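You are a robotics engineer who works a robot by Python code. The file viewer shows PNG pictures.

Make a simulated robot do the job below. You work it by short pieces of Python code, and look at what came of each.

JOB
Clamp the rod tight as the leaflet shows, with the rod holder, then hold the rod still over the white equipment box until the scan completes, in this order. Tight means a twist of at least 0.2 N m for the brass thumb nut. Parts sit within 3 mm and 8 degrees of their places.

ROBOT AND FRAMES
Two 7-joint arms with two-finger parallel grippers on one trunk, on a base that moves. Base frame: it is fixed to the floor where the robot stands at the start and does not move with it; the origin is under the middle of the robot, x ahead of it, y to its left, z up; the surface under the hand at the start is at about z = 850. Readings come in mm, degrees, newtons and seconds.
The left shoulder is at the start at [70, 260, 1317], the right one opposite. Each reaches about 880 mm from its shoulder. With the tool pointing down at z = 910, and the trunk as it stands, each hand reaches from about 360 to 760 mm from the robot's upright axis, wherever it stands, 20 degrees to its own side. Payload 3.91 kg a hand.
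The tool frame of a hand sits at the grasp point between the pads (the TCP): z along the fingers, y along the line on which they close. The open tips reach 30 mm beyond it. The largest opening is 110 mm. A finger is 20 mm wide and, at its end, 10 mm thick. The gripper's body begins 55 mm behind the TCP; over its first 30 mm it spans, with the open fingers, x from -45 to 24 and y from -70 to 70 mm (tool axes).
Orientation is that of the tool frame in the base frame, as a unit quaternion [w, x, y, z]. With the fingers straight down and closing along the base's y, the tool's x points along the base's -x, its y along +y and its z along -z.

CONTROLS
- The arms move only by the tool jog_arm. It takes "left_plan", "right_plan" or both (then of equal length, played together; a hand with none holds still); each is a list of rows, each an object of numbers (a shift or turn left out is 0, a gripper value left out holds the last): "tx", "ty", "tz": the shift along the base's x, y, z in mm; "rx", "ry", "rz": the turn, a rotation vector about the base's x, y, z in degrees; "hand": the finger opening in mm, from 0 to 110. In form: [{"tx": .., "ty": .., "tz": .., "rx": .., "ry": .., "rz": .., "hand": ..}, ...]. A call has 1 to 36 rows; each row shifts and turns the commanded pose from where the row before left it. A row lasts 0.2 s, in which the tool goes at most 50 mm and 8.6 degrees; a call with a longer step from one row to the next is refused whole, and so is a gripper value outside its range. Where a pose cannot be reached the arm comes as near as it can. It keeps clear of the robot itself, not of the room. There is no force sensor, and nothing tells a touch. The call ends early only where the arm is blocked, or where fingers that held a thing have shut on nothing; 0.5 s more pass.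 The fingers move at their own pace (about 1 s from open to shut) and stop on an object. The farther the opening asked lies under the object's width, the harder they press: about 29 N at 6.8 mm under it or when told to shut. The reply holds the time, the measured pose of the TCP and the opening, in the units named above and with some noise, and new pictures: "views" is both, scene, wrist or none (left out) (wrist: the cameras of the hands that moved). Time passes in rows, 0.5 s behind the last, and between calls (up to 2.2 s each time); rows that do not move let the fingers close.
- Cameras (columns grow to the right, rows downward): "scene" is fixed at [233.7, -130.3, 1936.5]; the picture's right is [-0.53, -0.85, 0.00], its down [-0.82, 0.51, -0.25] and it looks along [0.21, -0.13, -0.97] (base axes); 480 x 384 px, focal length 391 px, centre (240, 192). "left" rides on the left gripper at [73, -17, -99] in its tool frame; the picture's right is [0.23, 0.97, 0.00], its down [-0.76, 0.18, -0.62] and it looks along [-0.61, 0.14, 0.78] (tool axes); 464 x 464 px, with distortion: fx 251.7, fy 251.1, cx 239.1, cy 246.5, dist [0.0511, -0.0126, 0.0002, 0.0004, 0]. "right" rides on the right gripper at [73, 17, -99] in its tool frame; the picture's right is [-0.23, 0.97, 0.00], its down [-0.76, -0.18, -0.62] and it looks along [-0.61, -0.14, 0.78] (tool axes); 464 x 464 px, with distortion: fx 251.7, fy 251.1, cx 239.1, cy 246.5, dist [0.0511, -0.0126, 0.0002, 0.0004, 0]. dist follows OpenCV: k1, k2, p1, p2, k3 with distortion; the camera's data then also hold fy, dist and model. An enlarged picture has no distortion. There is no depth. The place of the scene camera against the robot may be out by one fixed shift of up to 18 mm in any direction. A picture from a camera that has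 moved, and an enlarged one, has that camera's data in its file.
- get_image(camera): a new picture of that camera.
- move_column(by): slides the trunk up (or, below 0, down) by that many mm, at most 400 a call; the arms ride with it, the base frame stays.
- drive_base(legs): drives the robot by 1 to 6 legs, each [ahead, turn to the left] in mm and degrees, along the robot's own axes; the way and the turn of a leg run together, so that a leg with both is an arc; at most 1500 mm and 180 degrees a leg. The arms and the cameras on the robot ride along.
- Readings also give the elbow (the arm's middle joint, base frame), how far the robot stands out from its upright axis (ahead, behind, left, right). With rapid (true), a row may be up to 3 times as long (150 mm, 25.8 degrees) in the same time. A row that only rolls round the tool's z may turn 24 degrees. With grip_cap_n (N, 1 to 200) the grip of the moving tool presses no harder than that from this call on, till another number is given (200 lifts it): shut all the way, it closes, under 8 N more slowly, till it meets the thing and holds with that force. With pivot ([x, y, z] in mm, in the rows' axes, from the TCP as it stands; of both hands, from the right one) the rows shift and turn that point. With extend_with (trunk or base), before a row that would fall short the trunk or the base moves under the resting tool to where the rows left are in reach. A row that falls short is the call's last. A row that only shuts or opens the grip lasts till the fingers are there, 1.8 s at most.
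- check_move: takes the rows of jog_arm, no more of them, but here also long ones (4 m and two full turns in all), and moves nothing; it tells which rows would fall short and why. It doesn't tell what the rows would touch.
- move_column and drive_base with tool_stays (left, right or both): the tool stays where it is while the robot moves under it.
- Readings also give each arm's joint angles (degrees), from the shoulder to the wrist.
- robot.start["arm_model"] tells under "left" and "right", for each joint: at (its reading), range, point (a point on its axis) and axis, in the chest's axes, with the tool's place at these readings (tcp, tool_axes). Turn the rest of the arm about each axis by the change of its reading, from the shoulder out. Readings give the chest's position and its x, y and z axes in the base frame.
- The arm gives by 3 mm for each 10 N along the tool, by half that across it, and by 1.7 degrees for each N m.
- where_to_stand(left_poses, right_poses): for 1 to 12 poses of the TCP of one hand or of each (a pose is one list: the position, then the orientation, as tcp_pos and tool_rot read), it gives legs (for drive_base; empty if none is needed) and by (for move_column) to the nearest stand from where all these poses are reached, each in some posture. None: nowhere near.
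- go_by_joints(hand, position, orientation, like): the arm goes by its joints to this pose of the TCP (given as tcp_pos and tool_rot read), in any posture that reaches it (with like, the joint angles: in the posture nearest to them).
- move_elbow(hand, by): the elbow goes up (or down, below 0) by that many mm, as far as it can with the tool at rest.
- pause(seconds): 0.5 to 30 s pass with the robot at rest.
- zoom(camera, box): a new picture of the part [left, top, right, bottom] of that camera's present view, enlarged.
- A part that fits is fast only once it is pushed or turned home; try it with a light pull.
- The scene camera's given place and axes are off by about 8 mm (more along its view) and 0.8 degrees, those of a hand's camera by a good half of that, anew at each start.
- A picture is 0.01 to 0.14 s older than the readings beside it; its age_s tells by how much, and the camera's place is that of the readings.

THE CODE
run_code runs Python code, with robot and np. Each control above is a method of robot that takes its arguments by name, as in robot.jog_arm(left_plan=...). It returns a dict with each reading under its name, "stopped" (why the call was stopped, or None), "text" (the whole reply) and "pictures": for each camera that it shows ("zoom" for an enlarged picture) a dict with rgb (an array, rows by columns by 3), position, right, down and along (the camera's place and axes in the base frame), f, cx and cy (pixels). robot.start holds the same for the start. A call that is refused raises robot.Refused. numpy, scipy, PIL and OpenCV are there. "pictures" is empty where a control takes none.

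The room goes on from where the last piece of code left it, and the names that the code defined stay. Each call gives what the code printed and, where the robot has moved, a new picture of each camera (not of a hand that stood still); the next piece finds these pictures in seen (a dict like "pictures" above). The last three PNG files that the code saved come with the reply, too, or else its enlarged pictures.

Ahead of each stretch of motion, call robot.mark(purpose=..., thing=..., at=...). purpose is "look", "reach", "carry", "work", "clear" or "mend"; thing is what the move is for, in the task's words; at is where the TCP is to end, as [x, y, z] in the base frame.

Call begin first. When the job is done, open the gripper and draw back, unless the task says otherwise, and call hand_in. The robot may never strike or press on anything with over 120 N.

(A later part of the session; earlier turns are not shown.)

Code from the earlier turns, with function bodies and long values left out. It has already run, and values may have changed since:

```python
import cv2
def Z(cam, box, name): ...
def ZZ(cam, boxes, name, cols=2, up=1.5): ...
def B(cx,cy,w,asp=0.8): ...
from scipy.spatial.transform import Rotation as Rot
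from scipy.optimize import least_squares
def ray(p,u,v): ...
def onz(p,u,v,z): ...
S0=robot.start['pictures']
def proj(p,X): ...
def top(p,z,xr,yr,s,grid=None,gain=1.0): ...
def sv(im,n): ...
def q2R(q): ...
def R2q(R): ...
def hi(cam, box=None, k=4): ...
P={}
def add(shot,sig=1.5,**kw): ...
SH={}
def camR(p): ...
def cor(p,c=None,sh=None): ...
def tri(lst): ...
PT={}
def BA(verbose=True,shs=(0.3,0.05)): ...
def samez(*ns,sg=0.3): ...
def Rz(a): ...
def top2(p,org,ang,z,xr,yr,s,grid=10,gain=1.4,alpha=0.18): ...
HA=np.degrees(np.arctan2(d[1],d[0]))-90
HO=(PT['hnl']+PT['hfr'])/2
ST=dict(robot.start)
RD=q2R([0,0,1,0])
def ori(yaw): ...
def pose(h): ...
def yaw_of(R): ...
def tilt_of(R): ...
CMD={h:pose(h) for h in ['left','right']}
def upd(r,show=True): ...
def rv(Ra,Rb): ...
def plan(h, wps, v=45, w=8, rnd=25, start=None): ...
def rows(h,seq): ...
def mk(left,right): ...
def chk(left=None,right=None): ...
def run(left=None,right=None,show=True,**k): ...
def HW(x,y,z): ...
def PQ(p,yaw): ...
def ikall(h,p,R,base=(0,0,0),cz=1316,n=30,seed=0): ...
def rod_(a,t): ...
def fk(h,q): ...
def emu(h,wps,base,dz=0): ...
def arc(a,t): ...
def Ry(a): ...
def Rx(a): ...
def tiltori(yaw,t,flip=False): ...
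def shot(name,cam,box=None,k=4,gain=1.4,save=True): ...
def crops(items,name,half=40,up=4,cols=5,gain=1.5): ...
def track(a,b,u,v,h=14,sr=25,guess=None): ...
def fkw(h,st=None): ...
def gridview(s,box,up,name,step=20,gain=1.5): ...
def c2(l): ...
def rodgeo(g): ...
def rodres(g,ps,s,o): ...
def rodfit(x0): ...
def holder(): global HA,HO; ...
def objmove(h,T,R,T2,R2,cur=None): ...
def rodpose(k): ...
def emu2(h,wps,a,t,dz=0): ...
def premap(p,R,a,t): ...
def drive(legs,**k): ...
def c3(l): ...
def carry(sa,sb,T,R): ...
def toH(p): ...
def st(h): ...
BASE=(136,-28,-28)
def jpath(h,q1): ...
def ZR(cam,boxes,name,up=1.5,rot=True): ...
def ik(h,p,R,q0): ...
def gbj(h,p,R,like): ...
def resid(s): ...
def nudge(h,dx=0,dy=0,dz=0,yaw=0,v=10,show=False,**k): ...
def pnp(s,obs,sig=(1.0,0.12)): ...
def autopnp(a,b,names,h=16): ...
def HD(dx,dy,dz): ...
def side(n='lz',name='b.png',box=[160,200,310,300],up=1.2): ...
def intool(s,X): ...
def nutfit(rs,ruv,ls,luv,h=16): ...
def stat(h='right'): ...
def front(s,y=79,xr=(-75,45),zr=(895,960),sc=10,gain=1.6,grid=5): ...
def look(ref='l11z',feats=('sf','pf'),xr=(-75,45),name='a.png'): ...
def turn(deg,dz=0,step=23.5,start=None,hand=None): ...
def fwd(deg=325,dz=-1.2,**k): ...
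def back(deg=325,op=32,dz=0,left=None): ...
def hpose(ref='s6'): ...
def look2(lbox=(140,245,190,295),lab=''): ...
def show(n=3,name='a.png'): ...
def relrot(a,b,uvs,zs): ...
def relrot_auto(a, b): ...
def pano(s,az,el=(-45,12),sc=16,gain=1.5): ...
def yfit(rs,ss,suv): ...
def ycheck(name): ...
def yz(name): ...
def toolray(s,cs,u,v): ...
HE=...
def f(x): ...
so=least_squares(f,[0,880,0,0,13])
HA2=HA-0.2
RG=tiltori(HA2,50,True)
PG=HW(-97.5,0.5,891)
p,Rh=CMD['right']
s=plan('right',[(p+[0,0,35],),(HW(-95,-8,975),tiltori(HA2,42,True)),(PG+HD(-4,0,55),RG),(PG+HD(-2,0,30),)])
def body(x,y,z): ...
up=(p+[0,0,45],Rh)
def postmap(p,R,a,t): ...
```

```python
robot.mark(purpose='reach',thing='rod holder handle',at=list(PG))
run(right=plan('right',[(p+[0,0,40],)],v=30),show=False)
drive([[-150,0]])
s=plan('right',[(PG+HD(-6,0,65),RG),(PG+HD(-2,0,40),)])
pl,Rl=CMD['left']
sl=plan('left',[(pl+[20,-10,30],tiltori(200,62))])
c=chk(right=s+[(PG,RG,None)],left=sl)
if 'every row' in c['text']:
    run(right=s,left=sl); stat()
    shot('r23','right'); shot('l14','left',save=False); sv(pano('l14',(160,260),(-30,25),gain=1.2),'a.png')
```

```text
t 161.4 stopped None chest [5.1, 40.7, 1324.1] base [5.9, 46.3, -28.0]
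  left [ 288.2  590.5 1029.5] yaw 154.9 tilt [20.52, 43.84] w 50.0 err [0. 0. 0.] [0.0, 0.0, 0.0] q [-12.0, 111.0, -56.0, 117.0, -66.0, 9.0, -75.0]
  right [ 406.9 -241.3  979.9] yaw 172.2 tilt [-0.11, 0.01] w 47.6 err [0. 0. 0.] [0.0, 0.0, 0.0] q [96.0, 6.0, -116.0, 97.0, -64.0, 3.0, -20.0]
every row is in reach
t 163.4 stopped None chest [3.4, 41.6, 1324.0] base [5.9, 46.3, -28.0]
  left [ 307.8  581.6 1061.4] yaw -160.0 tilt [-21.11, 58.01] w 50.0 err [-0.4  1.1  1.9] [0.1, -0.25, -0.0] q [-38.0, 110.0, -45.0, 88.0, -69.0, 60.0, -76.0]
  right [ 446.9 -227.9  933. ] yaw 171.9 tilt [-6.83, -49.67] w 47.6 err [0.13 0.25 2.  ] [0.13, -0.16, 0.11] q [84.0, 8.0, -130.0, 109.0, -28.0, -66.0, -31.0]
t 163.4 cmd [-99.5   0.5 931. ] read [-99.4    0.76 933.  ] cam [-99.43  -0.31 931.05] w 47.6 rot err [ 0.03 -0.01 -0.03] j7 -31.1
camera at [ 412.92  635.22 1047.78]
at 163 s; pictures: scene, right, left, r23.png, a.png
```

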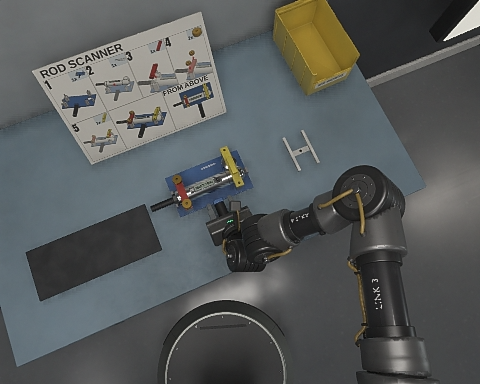

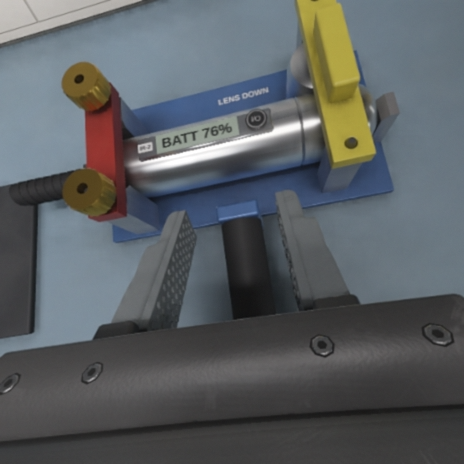

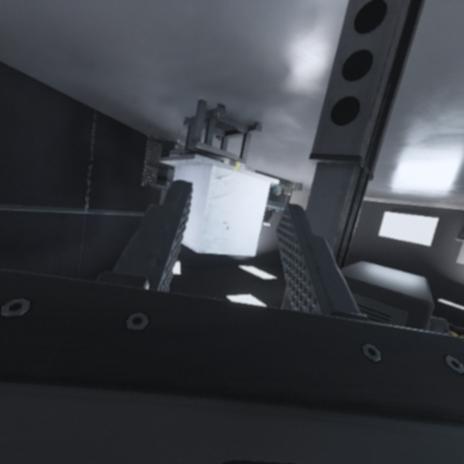

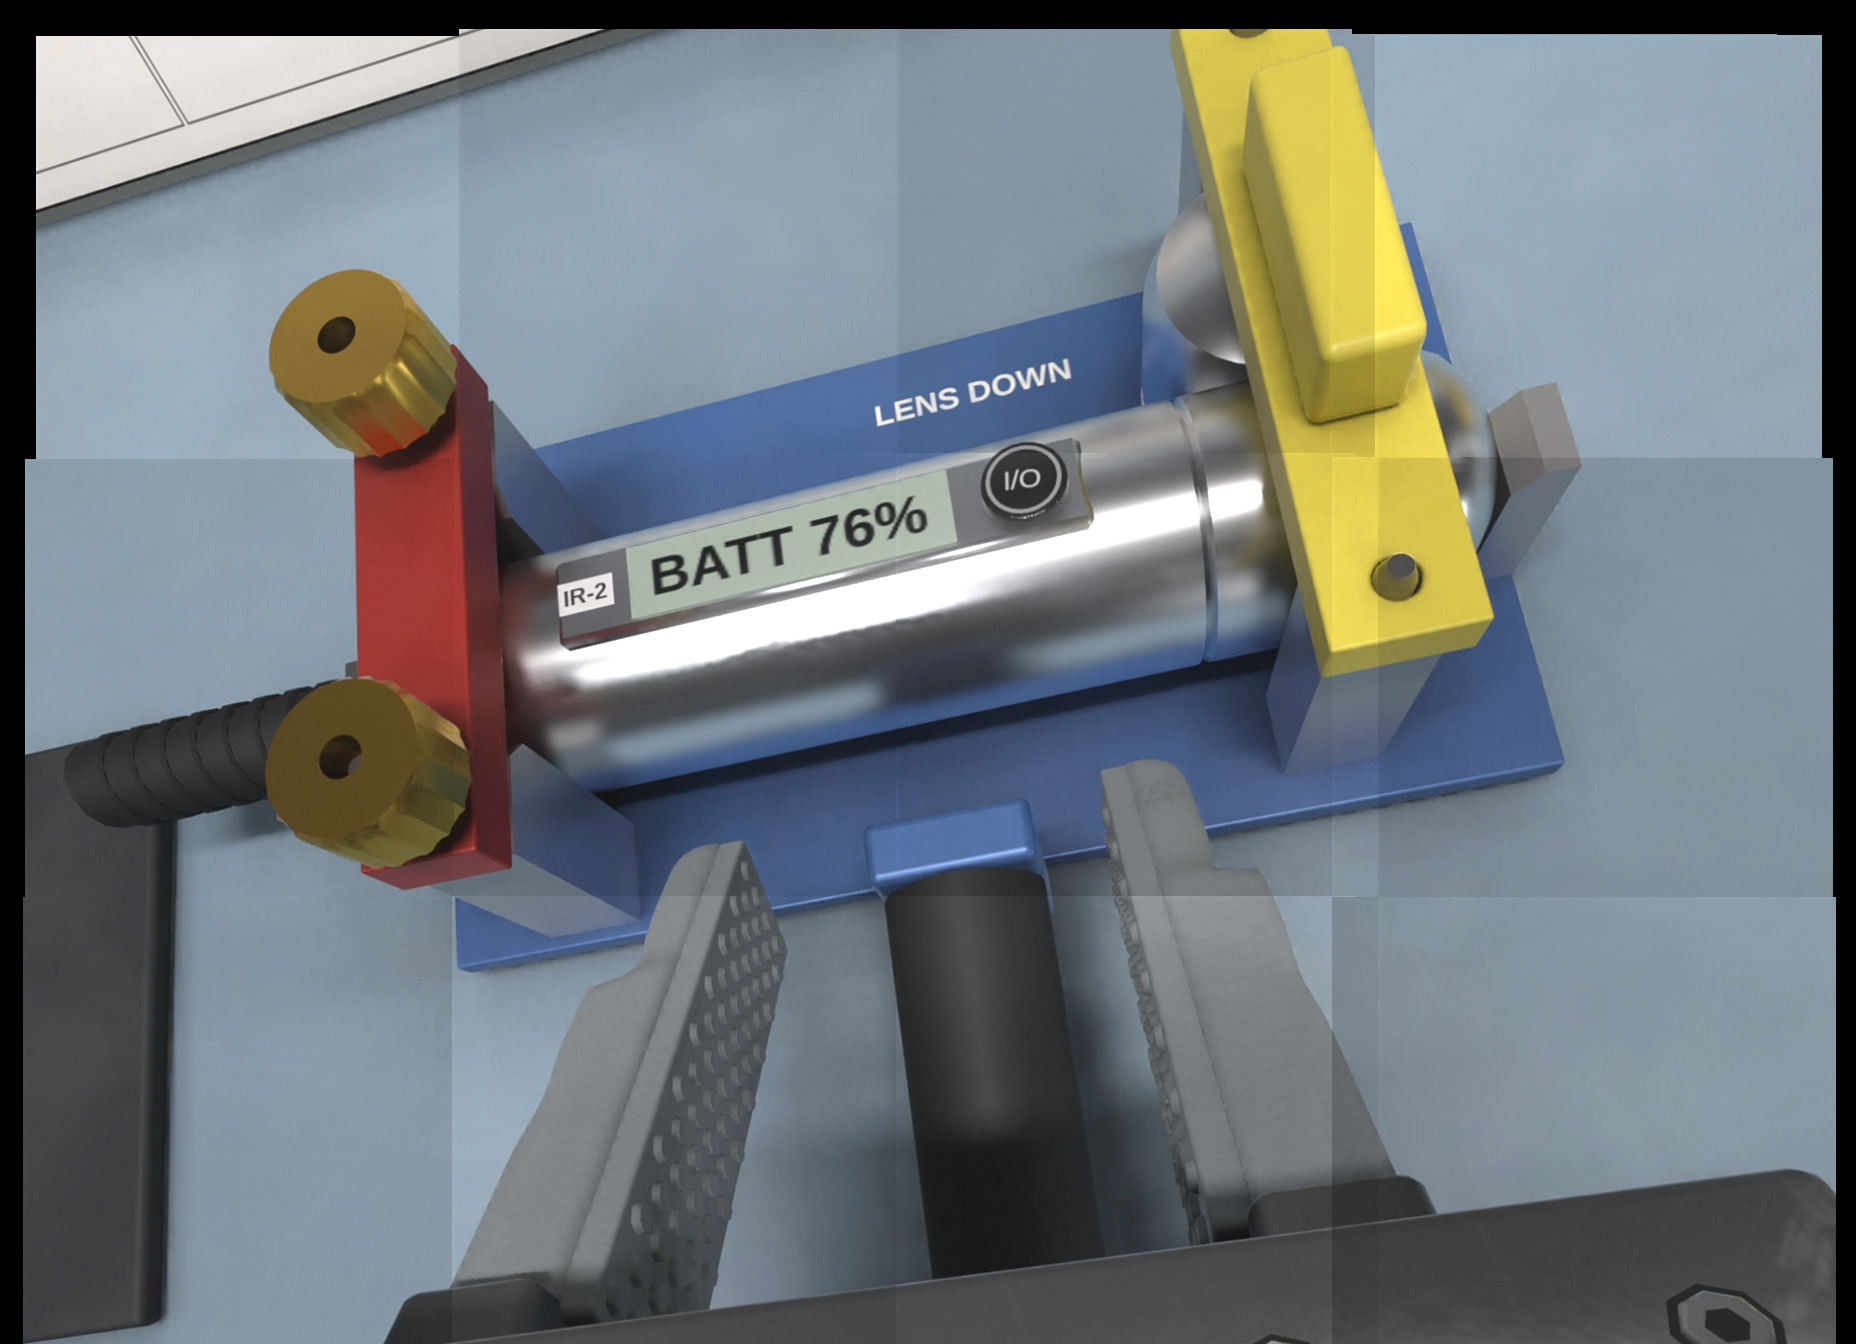

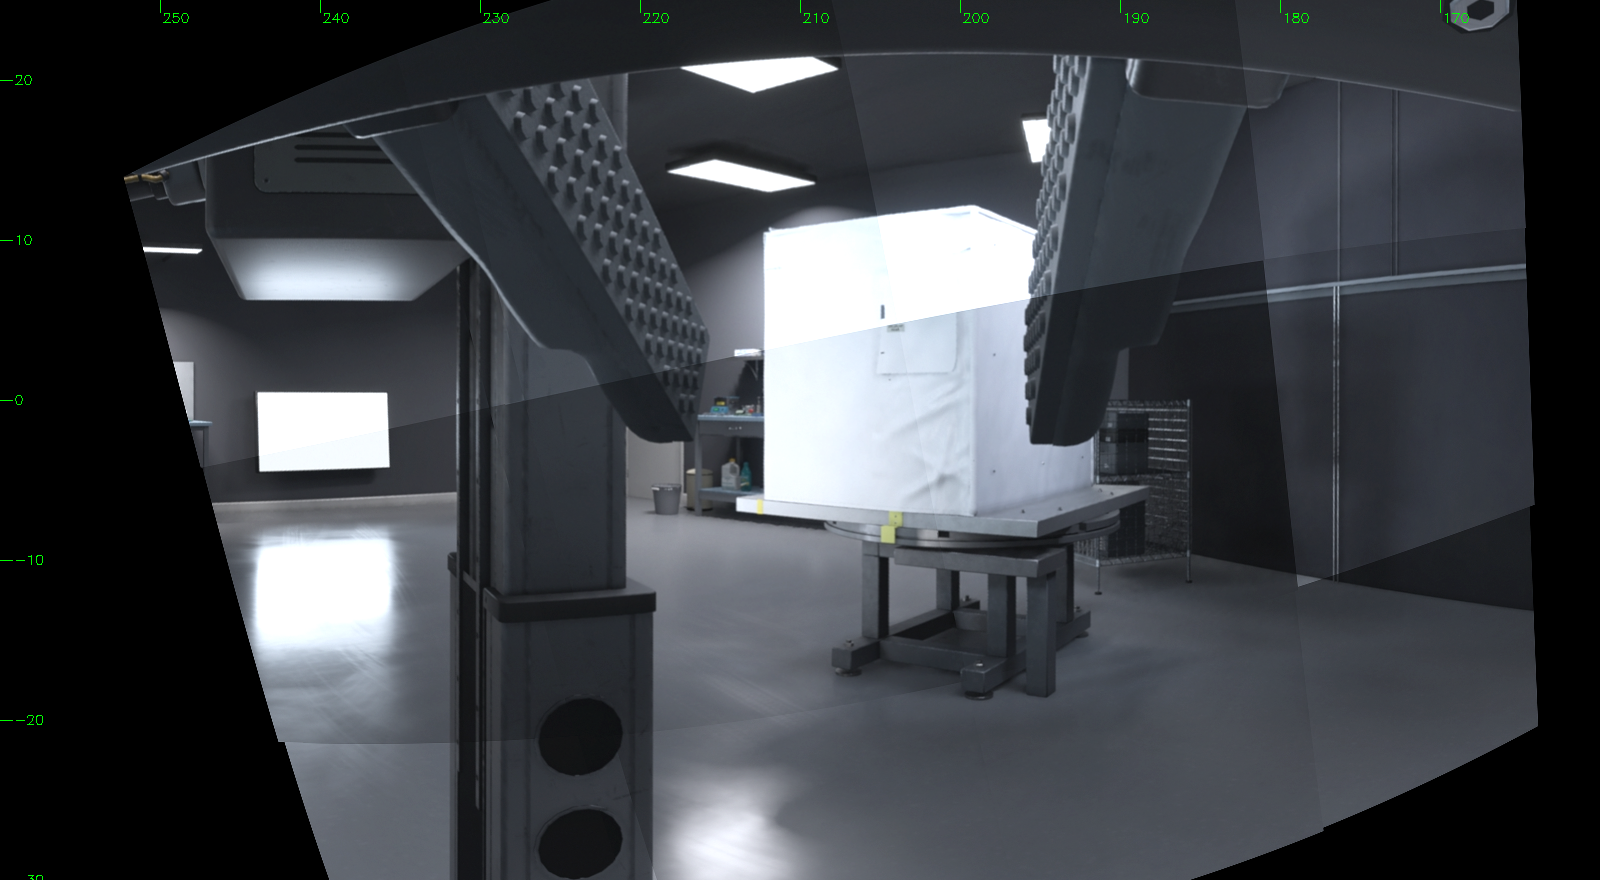

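```python
ZR('left',[[170,150,285,265],[200,205,265,270]],'a.png',up=2)
def Zs(name,cam,box):
    P[name]=dict(robot.zoom(camera=cam,box=list(box))['pictures']['zoom'],cam=cam); return P[name]
Zs('l14z','left',[150,95,320,265]); sv(pano('l14z',(184,220),(-20,16),sc=28,gain=0.9),'b.png')
```

```text
camera at [ 412.92  635.22 1047.78]
at 163 s; pictures: a.png, b.png
```

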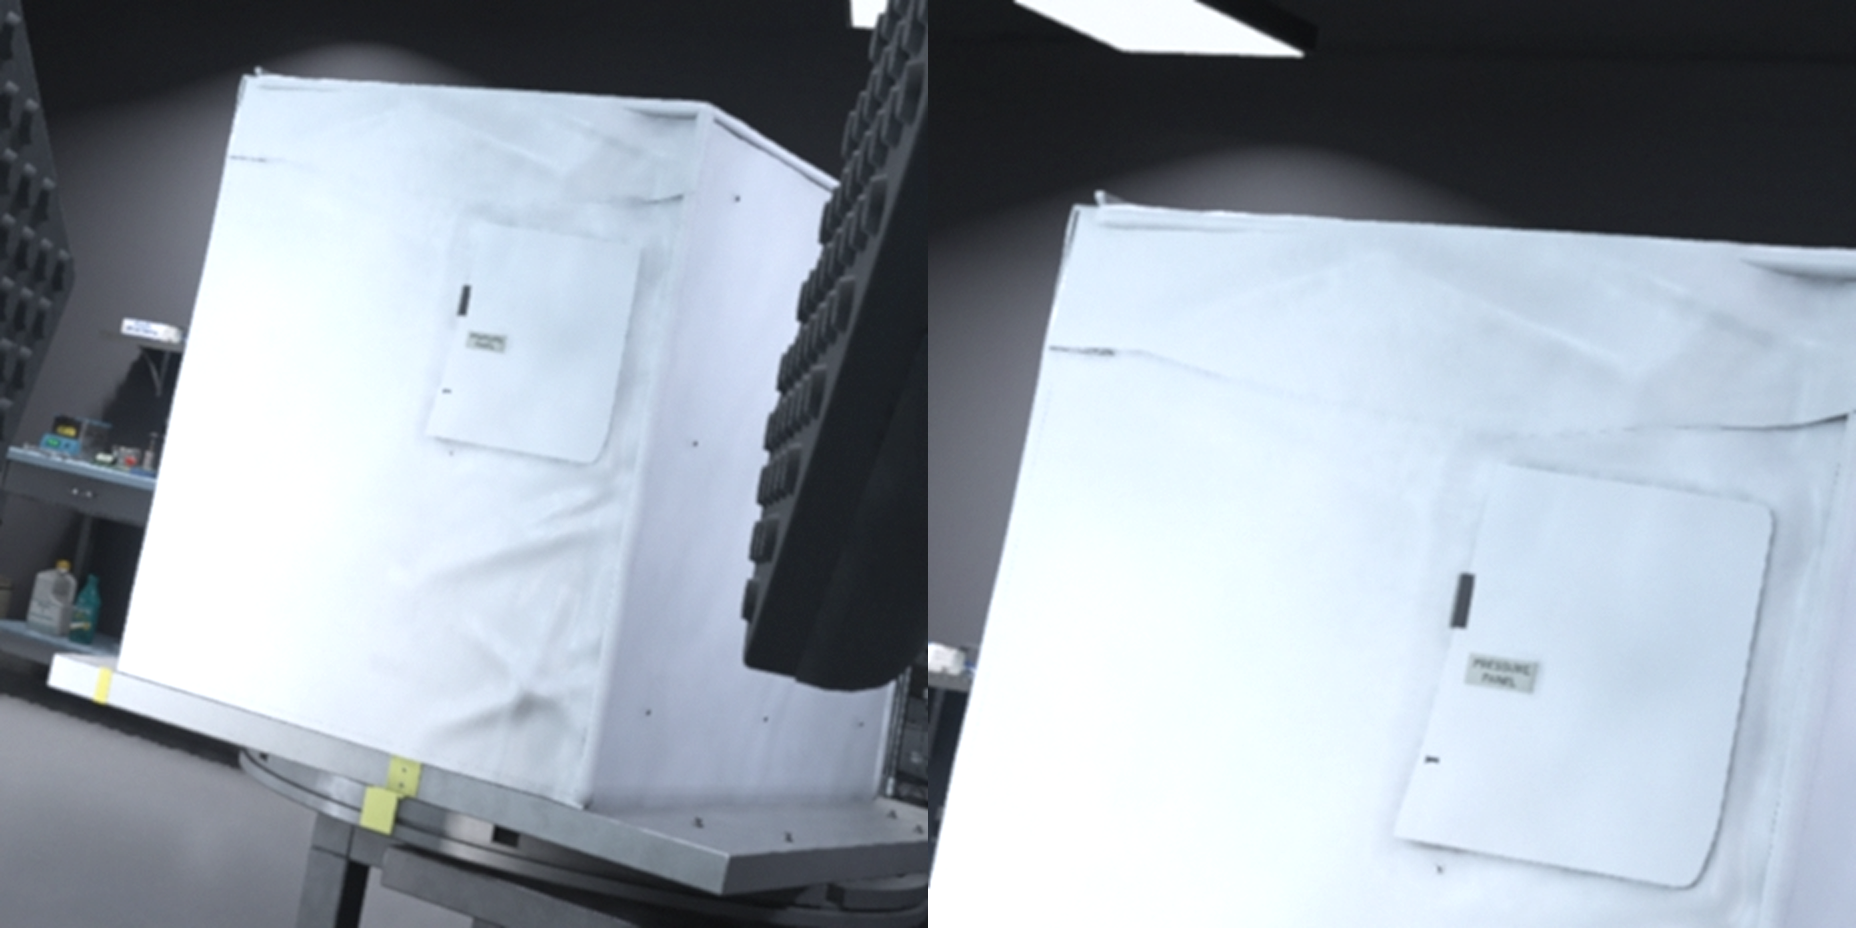

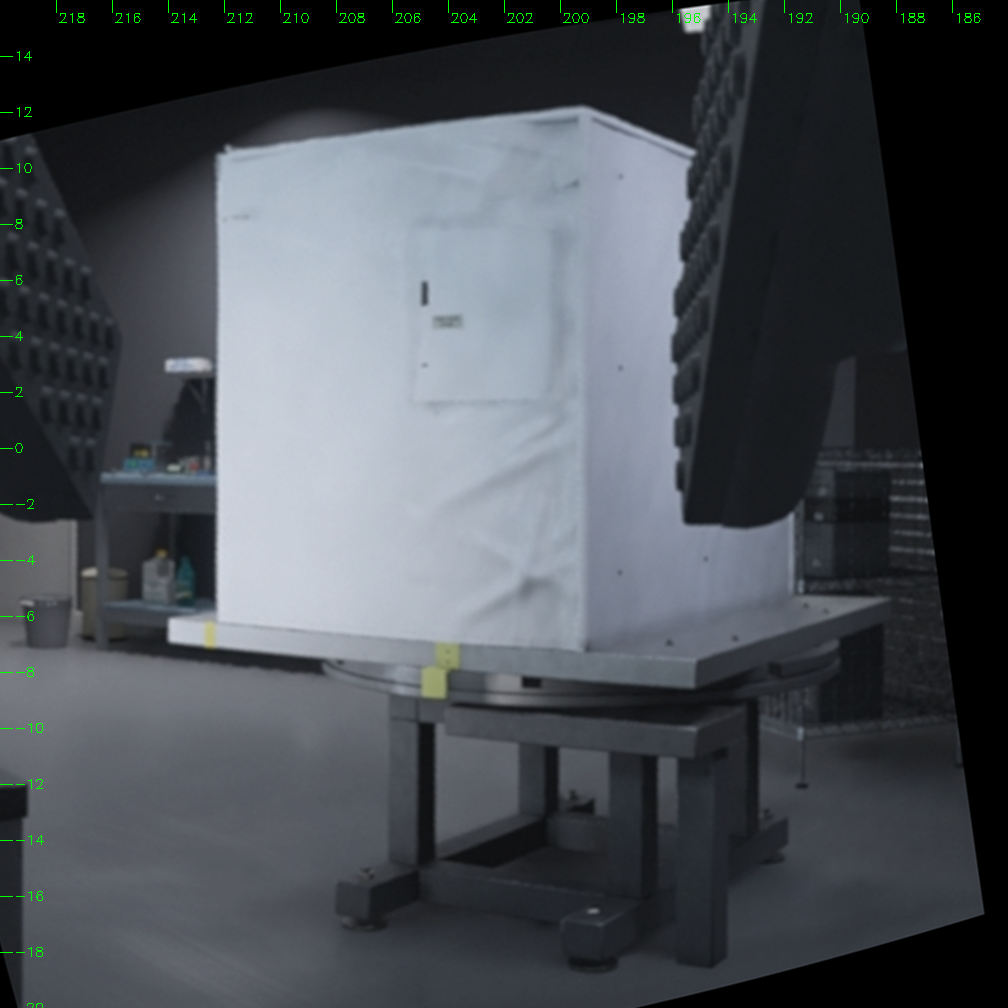

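```python
pnp('r23',dict(hnr=(1563,760),hnl=(457,963),pn=(1402,565),hfr=(1412,222),nutn=(340,757)),sig=(1.5,0.2))
def tcp_vis(s):
    q=cor(s); q0=cor(P[s]); p=P[s]; h=p['cam']; R=camR(p)@(RD.T@camR(S0[h])).T; T=p['position']-R@np.array([73,-17 if h=='left' else 17,-99])
    A=np.stack([q['right'],q['down'],q['along']],1)@np.stack([q0['right'],q0['down'],q0['along']],1).T
    return q['position']+A@(T-q0['position']),A@R
print(toH(tcp_vis('r23')[0]),toH(CMD['right'][0]))
run(right=plan('right',[(PG+[0,0,0.5],)],v=14),show=False); stat(); hpose()
shot('r24','right',save=False)
RF=dict(hnr=(1563,760),hnl=(457,963),pn=(1402,565),hfr=(1412,222),nutn=(340,757))
crops([('r24',n,*proj(cor(P['r24']),PT[n])) for n in RF],'a.png',half=30,up=4)
```

```text
pnp [-1.17 -2.12 -1.27  0.04  0.11  0.01] res 2.8511404855365754
[-97.43   0.03 932.85] [-99.5   0.5 931. ]
t 164.6 cmd [-97.5   0.5 891.5] read [-96.88   1.51 891.8 ] cam [-97.33   0.5  891.78] w 47.6 rot err [-0.06 -0.1  -0.04] j7 -45.1
holder shift {'hnl': [0.91, 0.79], 'hfl': [0.91, 0.53], 'hnr': [0.27, 0.85], 'hfr': [0.28, 0.46], 'pt': [-0.3, -2.54]}
at 165 s; pictures: scene, right, a.png
```

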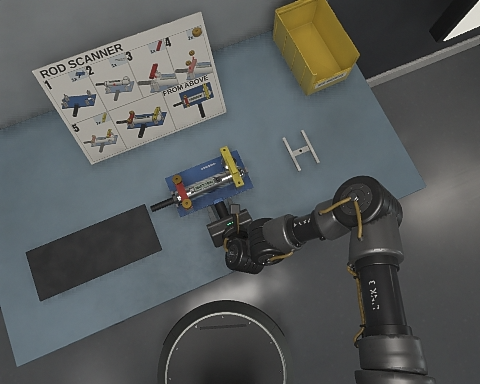

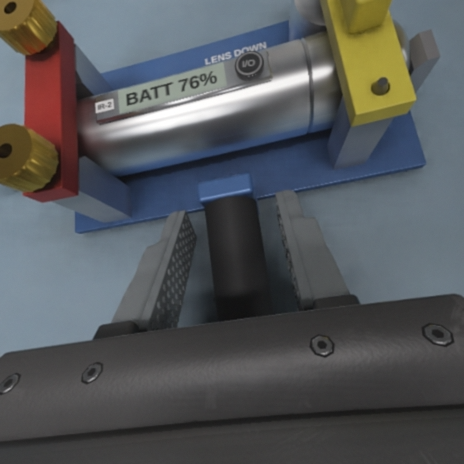

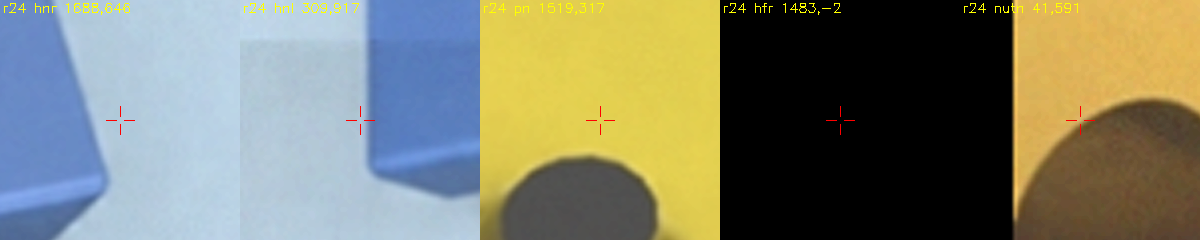

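```python
p,Rh=CMD['right']; p=p+HD(-1,-0.3,-2)
run(right=[(p,Rh,33),(p,Rh,0)],show=False,grip_cap_n=10); stat(); hpose()
run(right=[(p,Rh,0)],show=False,grip_cap_n=200); stat(); hpose()
shot('r25','right',save=False);
```

```text
t 166.4 cmd [-98.5   0.2 889.5] read [-97.96   1.26 890.2 ] cam [-98.85  -0.4  890.43] w 28.1 rot err [ 0.03  0.22 -0.16] j7 -45.1
holder shift {'hnl': [0.92, 0.79], 'hfl': [0.92, 0.53], 'hnr': [0.37, 0.76], 'hfr': [0.26, 0.46], 'pt': [-0.69, -2.37]}
t 166.8 cmd [-98.5   0.2 889.5] read [-97.96   1.26 890.2 ] cam [-98.89  -0.37 890.45] w 28.1 rot err [ 0.04  0.18 -0.15] j7 -45.1
holder shift {'hnl': [0.87, 0.75], 'hfl': [0.9, 0.53], 'hnr': [0.32, 0.7], 'hfr': [0.25, 0.47], 'pt': [-0.31, -2.51]}
at 167 s; pictures: scene, right, 1171_zoom.png, 1172_zoom.png, 1173_zoom.png
```

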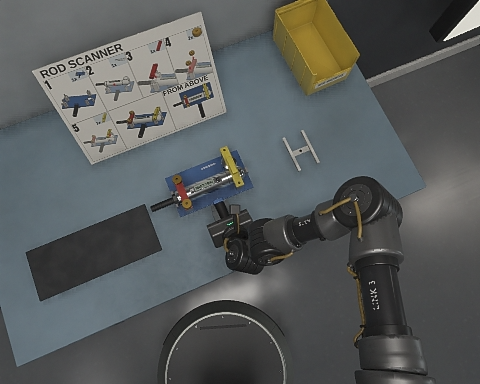

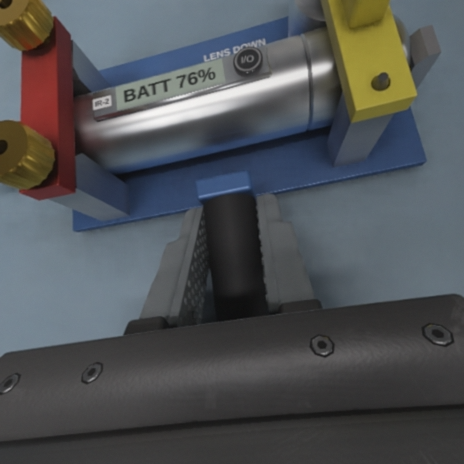

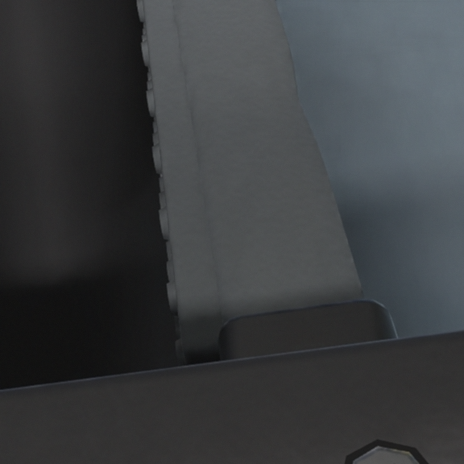

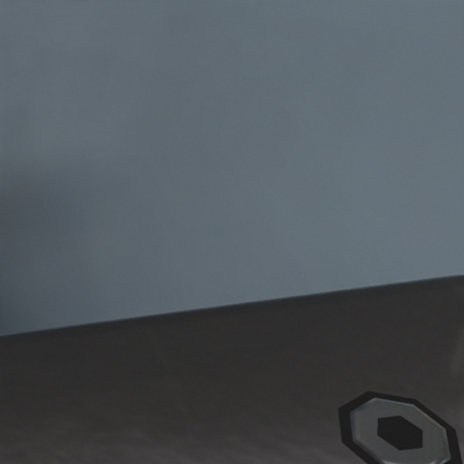

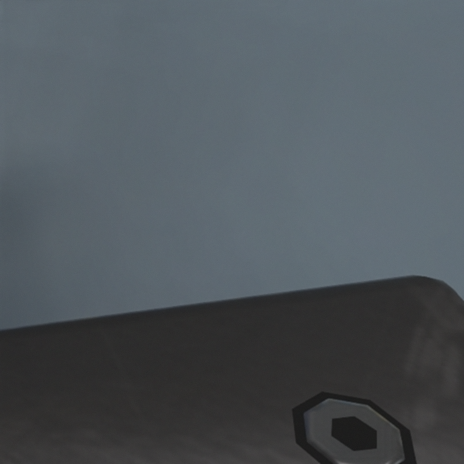

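```python
GRIP0=(CMD['right'][0].copy(),CMD['right'][1].copy())
HF={'hnr':PT['hnr'],'hnl':PT['hnl'],'pn':PT['pn'],'IR':PT['IR'],'io':HW(-13.3,-21.5,907.5),'nutf':np.array([*PT['sf'][:2],926]),'blk':HW(-65,13,900),'blk2':HW(-65,-13,900),'rb':HW(-61,70,914)}
SH['r25']=SH['r23']
def inhand(name,sr=60):
    shot(name,'right',[0,0,464,260],4,save=False); q=cor('r25'); X=[];U=[]
    for n,w in HF.items():
        uv=proj(q,w); u,v,c=track('r25',name,*uv,h=26,sr=sr)
        if c>0.6: X.append(w);U.append((u,v))
    X=np.array(X);U=np.array(U); c0=HW(-88,0,882.7)
    f=lambda x: np.concatenate([(proj(q,c0+HD(*x[:3])+(X-c0)@Rot.from_rotvec(np.radians(HD(*x[3:]))).as_matrix().T)-U).ravel(),x*0.05])
    s=least_squares(f,np.zeros(6),loss='soft_l1'); s=least_squares(f,s.x,loss='cauchy'); print(len(X),'pts; holder in hand: shift',s.x[:3],'roll,pitch,yaw',s.x[3:],'res med',np.median(np.abs(s.fun[:-6]))); return s.x
robot.mark(purpose='carry',thing='rod in its holder',at=[-2600,-830,1870])
p,Rh=CMD['right']
run(right=[(p+[0,0,z],Rh,0) for z in (3,8,14,20,25)],show=False); stat(); ih=inhand('r26')
sv(cv2.resize(np.vstack([P['r25']['rgb'][:1040],P['r26']['rgb']]),None,fx=0.4,fy=0.4),'a.png')
```

```text
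t 168.9 cmd [-98.5   0.2 914.5] read [-99.37  -3.17 912.1 ] cam [-98.84  -2.39 913.04] w 28.0 rot err [-0.36  0.05 -0.11] j7 -43.7
9 pts; holder in hand: shift [ 0.02 -0.02 -0.12] roll,pitch,yaw [-0.02  0.09  0.02] res med 0.12705385364733957
at 169 s; pictures: scene, right, a.png
```

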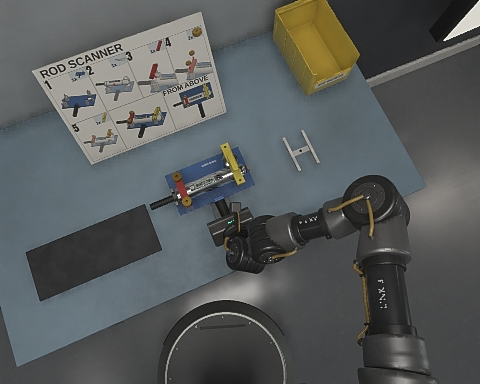

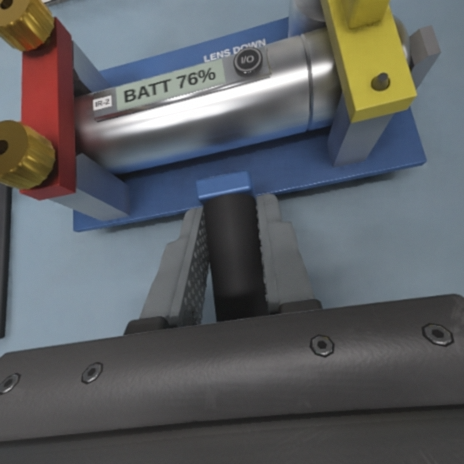

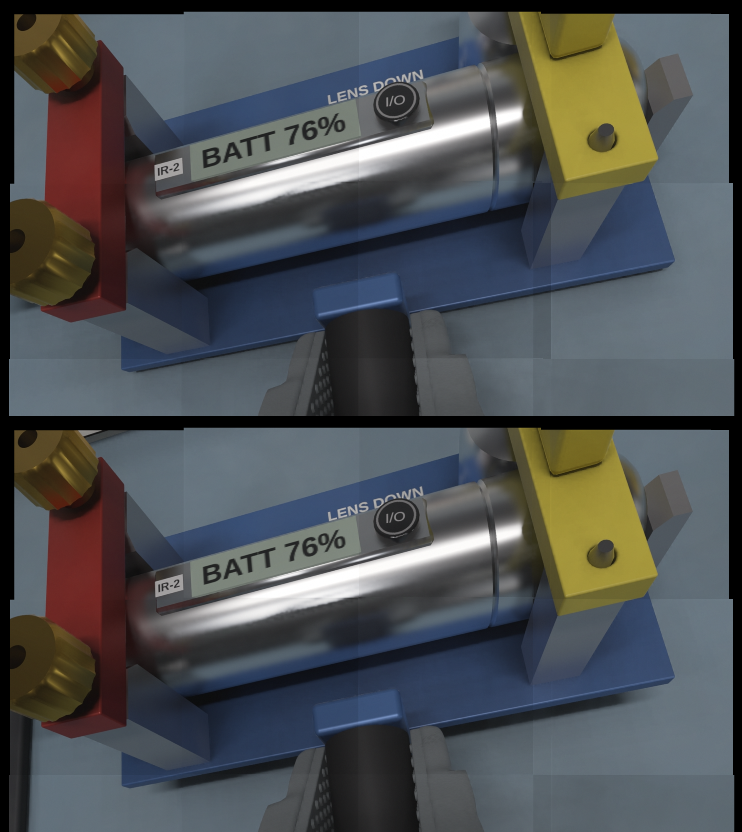

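```python
def hd(): ax=ST['chest axes'][0]; return np.degrees(np.arctan2(ax[1],ax[0]))
sl=plan('left',[(body(200,470,1060),tiltori(hd()-8,60))])
p,Rh=CMD['right']
sr=plan('right',[(p+[0,0,50],),(body(480,-100,1060),tiltori(hd()+10,50,True))],v=28,w=4)
chk(left=sl,right=sr)
for X,Y,Zt,yw in [(560,-200,1760,0),(560,-260,1760,0),(600,-200,1720,0),(520,-200,1800,0),(560,-100,1760,10),(500,-260,1850,0)]:
    s2=plan('right',[(body(540,Y,1400),tiltori(hd()+yw,50,True)),(body(X,Y,Zt),)],start=sr[-1][:2])
    print(X,Y,Zt,yw,robot.check_move(**mk(None,sr+s2))['text'][:230])
for q,e in ikall('right',body(560,-200,1760),tiltori(hd(),50,True),(3.4,41.6,-28),cz=1324,n=24)[::2]: print('   ',q,e)
```

```text
every row is in reach
560 -200 1760 0 right hand would fall short: row 24, 25 (row 24: joint 3 at its end (1 is at the shoulder); short by 22.0 mm and 0.0 degrees; another posture of the arm reaches the last pose; with extend_with the robot looks for a place from whic
560 -260 1760 0 right hand would fall short: row 25, 26 (row 25: joint 3 at its end (1 is at the shoulder); short by 23.0 mm and 0.0 degrees; another posture of the arm reaches the last pose; with extend_with the robot looks for a place from whic
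600 -200 1720 0 right hand would fall short: row 25 (row 25: joint 3 at its end (1 is at the shoulder); short by 23.0 mm and 0.0 degrees; another posture of the arm reaches the last pose; with extend_with the robot looks for a place from which th
520 -200 1800 0 right hand would fall short: row 25, 26 (row 25: joint 3 at its end (1 is at the shoulder); short by 47.0 mm and 0.0 degrees; another posture of the arm reaches the last pose; with extend_with the robot looks for a place from whic
560 -100 1760 10 right hand would fall short: row 24, 25 (row 24: joint 3 at its end (1 is at the shoulder); short by 18.0 mm and 0.0 degrees; another posture of the arm reaches the last pose; with extend_with the robot looks for a place from whic
500 -260 1850 0 right hand would fall short: row 25, 26, 27, 28 (row 25: joint 3, 5 at its end (1 is at the shoulder); short by 7.0 mm and 0.0 degrees; the last pose is in reach with the trunk moved by 50.0 mm; with extend_with the robot looks fo
    [ 140.58   -8.54  -20.26   14.08   55.78 -114.99  135.14] [ 163.46 -262.08 1630.57]
    [ 146.29  -10.51  -10.11    2.03   54.03 -104.    136.07] [ 137.35 -239.61 1649.85]
at 169 s; pictures: scene
```

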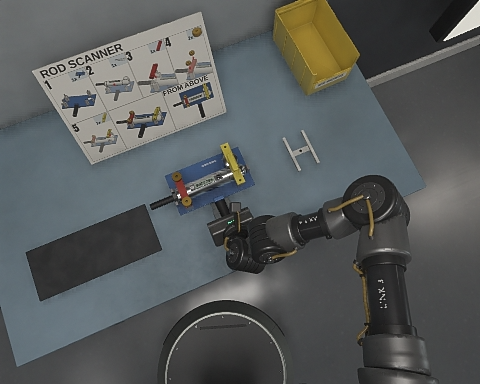

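```python
r=run(left=sl,right=sr); print(ST['stands out'],ST['left_elbow'],ST['right_elbow']); ih=inhand('r26')
shot('l15','left',k=2,save=False); sv(pano('l15',(-80,20),(-45,25),sc=10,gain=1.2),'a.png')
```

```text
t 173.1 stopped None chest [5.4, 41.4, 1311.7] base [5.9, 46.4, -28.0]
  left [ 403.6  362.7 1060.2] yaw -35.4 tilt [-34.66, -48.63] w 50.0 err [ 1.63 -0.02  0.2 ] [0.13, 0.26, 0.4] q [86.0, 145.0, -130.0, 144.0, -4.0, -1.0, 55.0]
  right [ 380.  -272.9 1057.7] yaw 162.4 tilt [-15.34, -47.95] w 28.0 err [-2.93 -0.85 -2.3 ] [-0.17, -0.3, 0.17] q [109.0, -9.0, -135.0, 137.0, -83.0, -56.0, 57.0]
[512.0, 304.0, 576.0, 325.0] [32.3, 583.2, 1315.5] [294.6, -318.4, 1415.5]
9 pts; holder in hand: shift [-0.04 -0.03 -0.99] roll,pitch,yaw [-2.08  0.46 -0.02] res med 0.573886053328863
camera at [ 299.05  416.23 1050.92]
at 173 s; pictures: scene, right, left, a.png
```

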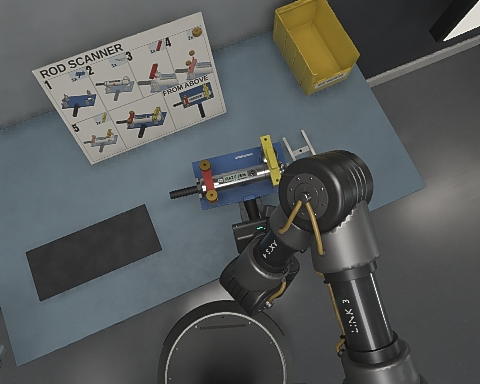

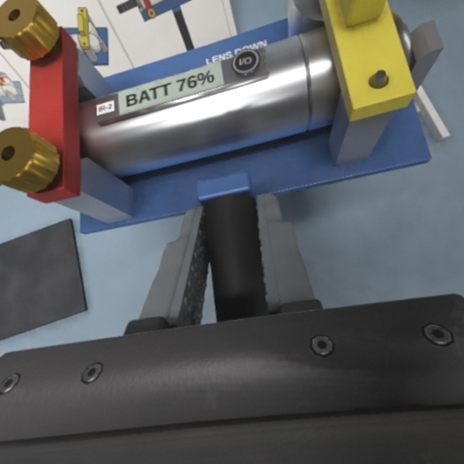

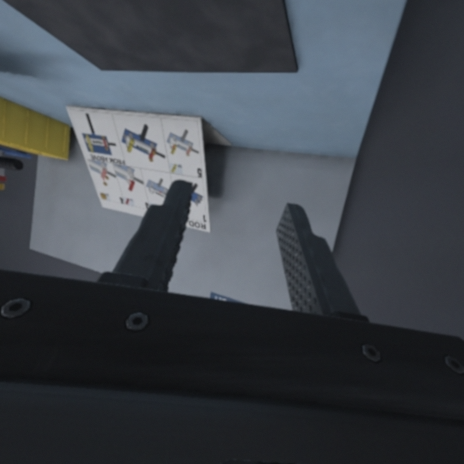

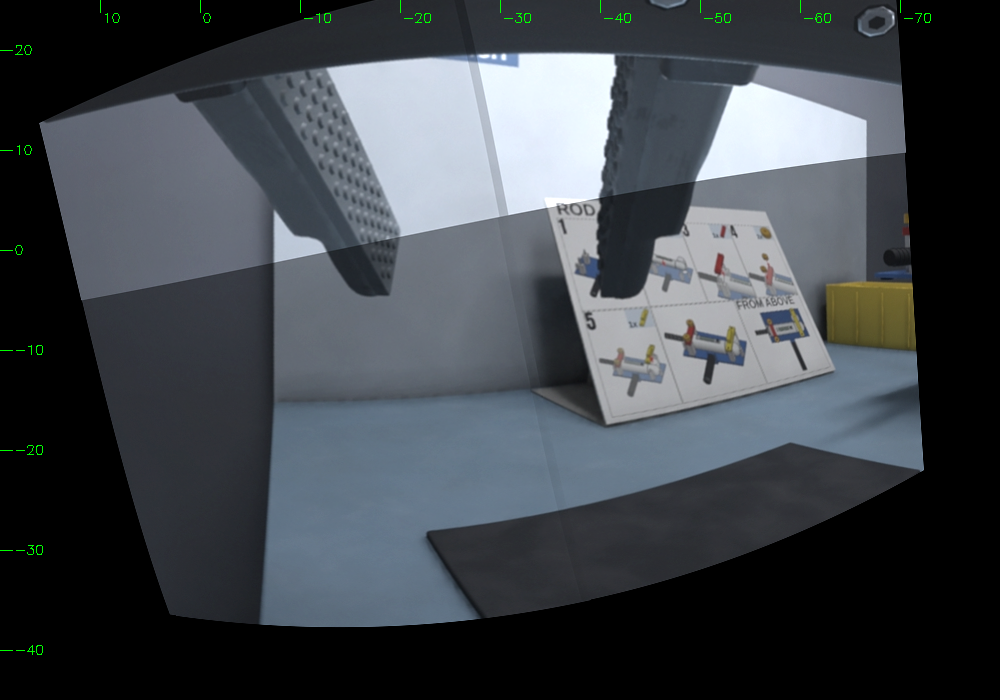

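```python
p,Rh=CMD['right']
r=run(right=[(p,Rh,15)],grip_cap_n=200,show=False); print(r['text']); ih=inhand('r26')
```

```text
time: 174.3
left_tcp_pos: [403.6, 362.7, 1059.9]
left_tool_rot: [0.473, 0.265, 0.826, -0.151]
left_gripper_width: 50.0
left_joint angles: [85.5, 145.3, -129.7, 143.8, -4.1, -0.5, 54.6]
left_elbow: [32.3, 583.2, 1315.5]
right_tcp_pos: [382.3, -273.2, 1062.1]
right_tool_rot: [0.066, 0.894, -0.139, 0.42]
right_gripper_width: 28.0
right_joint angles: [109.7, -8.0, -134.5, 136.4, -82.4, -55.1, 54.9]
right_elbow: [293.8, -321.0, 1416.9]
right joints allow a turn about the tool's z of: [120.0, -220.0]
trunk travel left (down, up): [-821.0, 119.0]
robot x, y, heading: [5.9, 46.3, -28.0]
stands out: [514.0, 304.0, 575.0, 325.0]
chest position: [5.3, 41.0, 1311.7]
chest axes: [[0.884, -0.4676, -0.0013], [0.4676, 0.884, 0.0003], [0.001, -0.0008, 1.0]]
9 pts; holder in hand: shift [-0.03 -0.01 -1.04] roll,pitch,yaw [-2.09  0.42 -0.05] res med 0.5019480602050521
at 174 s; pictures: scene, 1238_zoom.png, 1239_zoom.png, 1240_zoom.png
```

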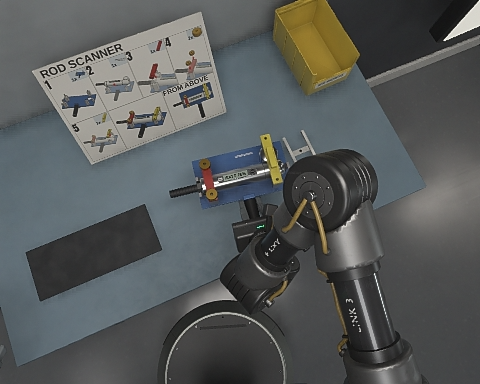

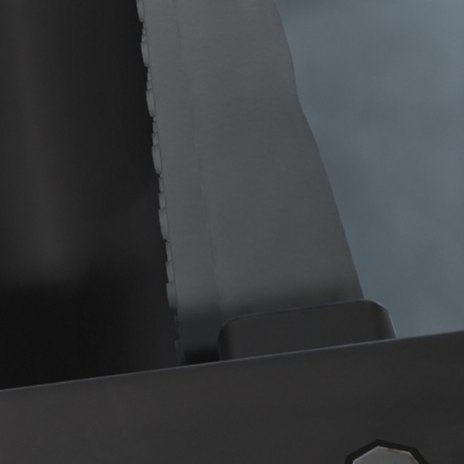

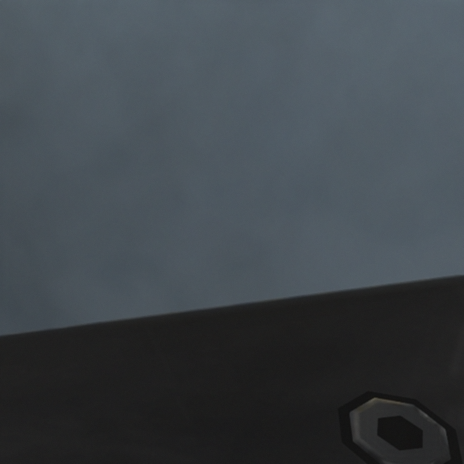

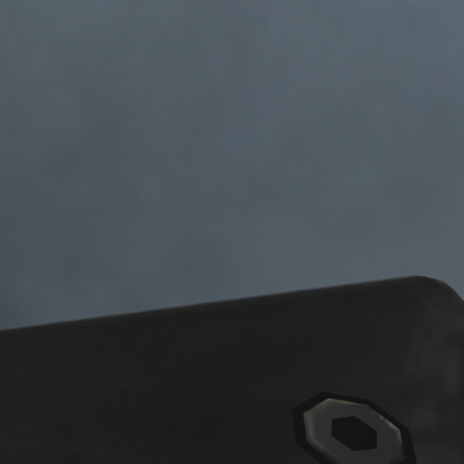

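```python
drive([[0,-116]]); ih=inhand('r26')
shot('l16','left',save=False); sv(pano('l16',(165,265),(-45,25),sc=14,gain=1.2),'a.png')
```

```text
t 179.8 stopped None chest [2.4, 41.7, 1309.8] base [2.2, 41.7, -143.4]
  left [ 119.4 -456.3 1059.4] yaw -151.8 tilt [-28.19, 52.66] w 50.0 err [0. 0. 0.] [0.0, 0.0, 0.0] q [85.0, 145.0, -130.0, 144.0, -4.0, 0.0, 55.0]
  right [-443.2 -162.6 1061.6] yaw 46.5 tilt [-36.44, 34.44] w 28.0 err [0. 0. 0.] [0.0, 0.0, 0.0] q [110.0, -7.0, -134.0, 136.0, -82.0, -55.0, 54.0]
7 pts; holder in hand: shift [ 1.46 -0.91 -3.  ] roll,pitch,yaw [-1.3  -0.34  1.  ] res med 0.5164039500708668
camera at [ 216.11 -389.42 1049.8 ]
at 180 s; pictures: scene, right, left, a.png
```

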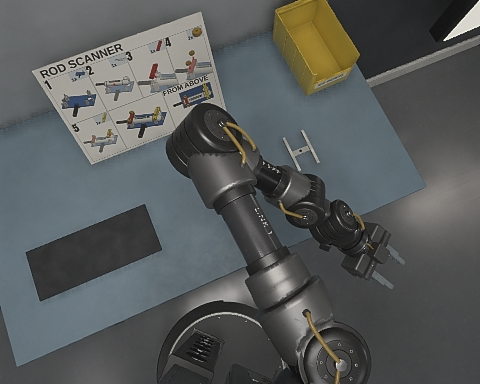

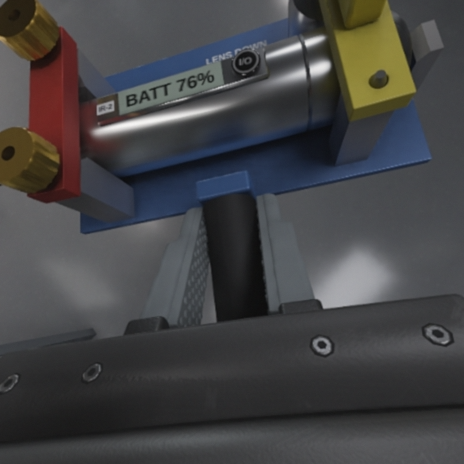

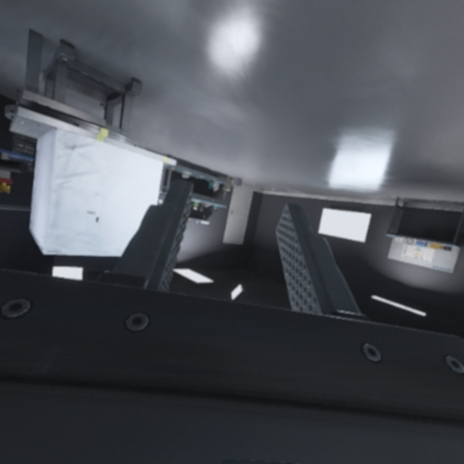

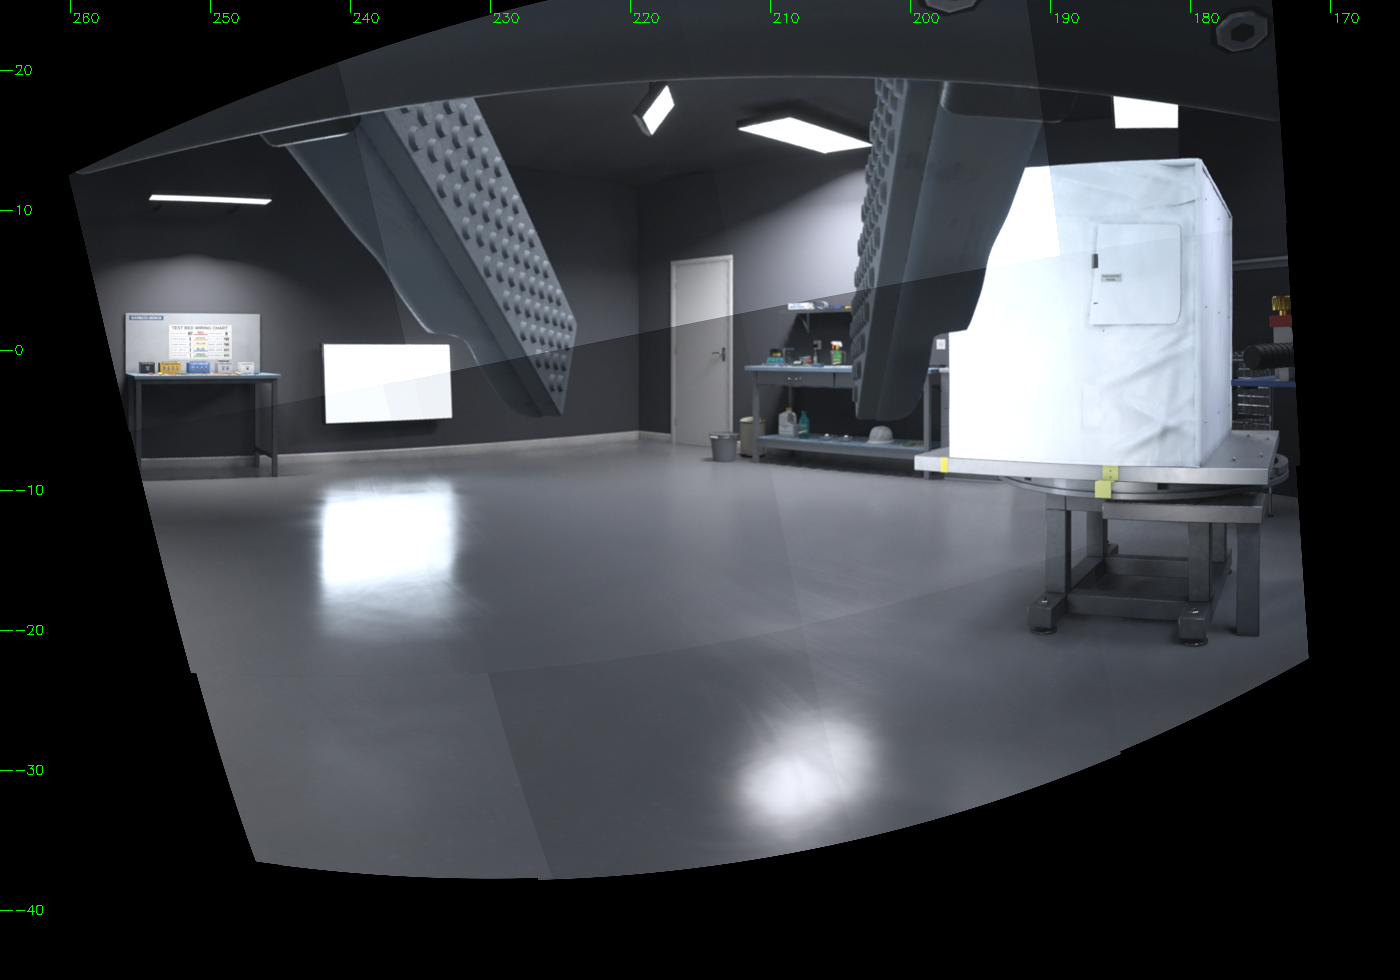

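```python
def chroma(im):
    f=cv2.GaussianBlur(im,(0,0),1.2).astype(np.float32)+4; s=f.sum(2,keepdims=True); c=f/s
    return np.dstack([np.clip((c[...,0]-c[...,1]-0.1)*8,0,1),np.clip((c[...,1]-c[...,2]-0.06)*8,0,1),np.clip((c[...,2]-c[...,0]-0.16)*12,0,1)]).astype(np.float32)
HF2={'hnr':PT['hnr'],'hnl':PT['hnl'],'y1':HW(-56,-81,912),'y2':HW(-56,-59,904),'blk':HW(-61,13,900),'blk2':HW(-69,-13,899),'rb':HW(-62,69,904),'rb2':HW(-62,89,912),'rf':HW(34,69,910)}
C25=chroma(P['r25']['rgb'])
def inhand(name='r26',sr=60):
    shot(name,'right',[0,0,464,260],4,save=False); q=cor('r25'); X=[];U=[]; Cn=chroma(P[name]['rgb']); h=34; D=[]
    for n,w in HF2.items():
        uv=proj(q,w); u,v=np.round(uv).astype(int); t=C25[v-h:v+h+1,u-h:u+h+1]; v0=max(v-h-sr,0);u0=max(u-h-sr,0); wn=Cn[v0:v+h+sr+1,u0:u+h+sr+1]
        m=cv2.matchTemplate(wn,t,cv2.TM_CCOEFF_NORMED); j,i=np.unravel_index(m.argmax(),m.shape); dd=np.array([u0+i+h-u,v0+j+h-v]); D.append((n,dd.tolist(),round(float(m.max()),2)))
        if m.max()>0.7: X.append(w);U.append(uv+dd)
    X=np.array(X);U=np.array(U); c0=HW(-88,0,882.7); print(D)
    f=lambda x: np.concatenate([(proj(q,c0+HD(*x[:3])+(X-c0)@Rot.from_rotvec(np.radians(HD(*x[3:]))).as_matrix().T)-U).ravel(),x*[0.05,3,0.05,0.05,0.05,3]])
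    s=least_squares(f,np.zeros(6),loss='soft_l1'); print(len(X),'pts; holder in hand: shift',s.x[:3],'roll,pitch,yaw',s.x[3:],'res med',np.median(np.abs(s.fun[:-6]))); return s.x
ih=inhand()
def azel(s,az,el):
    q=cor(P[s]); a,e=np.radians([az,el]); return (q,*proj(q,q['position']+1000*np.array([np.cos(e)*np.cos(a),np.cos(e)*np.sin(a),np.sin(e)])))
def p14(u,v): return azel('l14z',220-u/28,16-v/28)
def p16(u,v): return azel('l16',265-u/14,25-v/14)
BX={}
for n,a,b in [('topR',(583,106),(1199,158)),('botR',(583,651),(1198,467)),('botL',(218,622),(950,457)),('deckL',(169,619),(915,455)),('deckR',(695,662),(1267,469)),('backR',(792,594),(1231,432)),('footR',(592,968),(1193,643)),('footL',(361,926),(1043,632)),('label',(448,322),(1111,278))]:
    BX[n]=tri([p14(*a),p16(*b)]); print(n,BX[n])
sv(np.zeros((8,8,3),np.uint8),'a.png')
```

```text
[('hnr', [18, -10], 0.97), ('hnl', [30, 8], 0.98), ('y1', [-4, -12], 0.99), ('y2', [-7, -5], 1.0), ('blk', [5, 6], 0.67), ('blk2', [1, 2], 0.83), ('rb', [20, 13], 1.0), ('rb2', [31, 15], 0.98), ('rf', [30, 42], 0.98)]
8 pts; holder in hand: shift [-0.19 -0.3  -0.98] roll,pitch,yaw [-2.09  1.08  0.12] res med 0.8026410918380407
topR [-2447.83  -359.59  1701.69]
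botR [-2455.69  -362.71   659.34]
botL [-2582.36 -1252.41   659.55]
deckL [-2599.84 -1394.38   657.64]
deckR [-2426.16  -135.     653.06]
backR [-3586.98  -194.61   667.07]
footR [-2555.29  -378.92    -8.06]
footL [-2607.67  -912.13     1.08]
label [-2489.07  -656.74  1296.12]
at 180 s; pictures: a.png
```

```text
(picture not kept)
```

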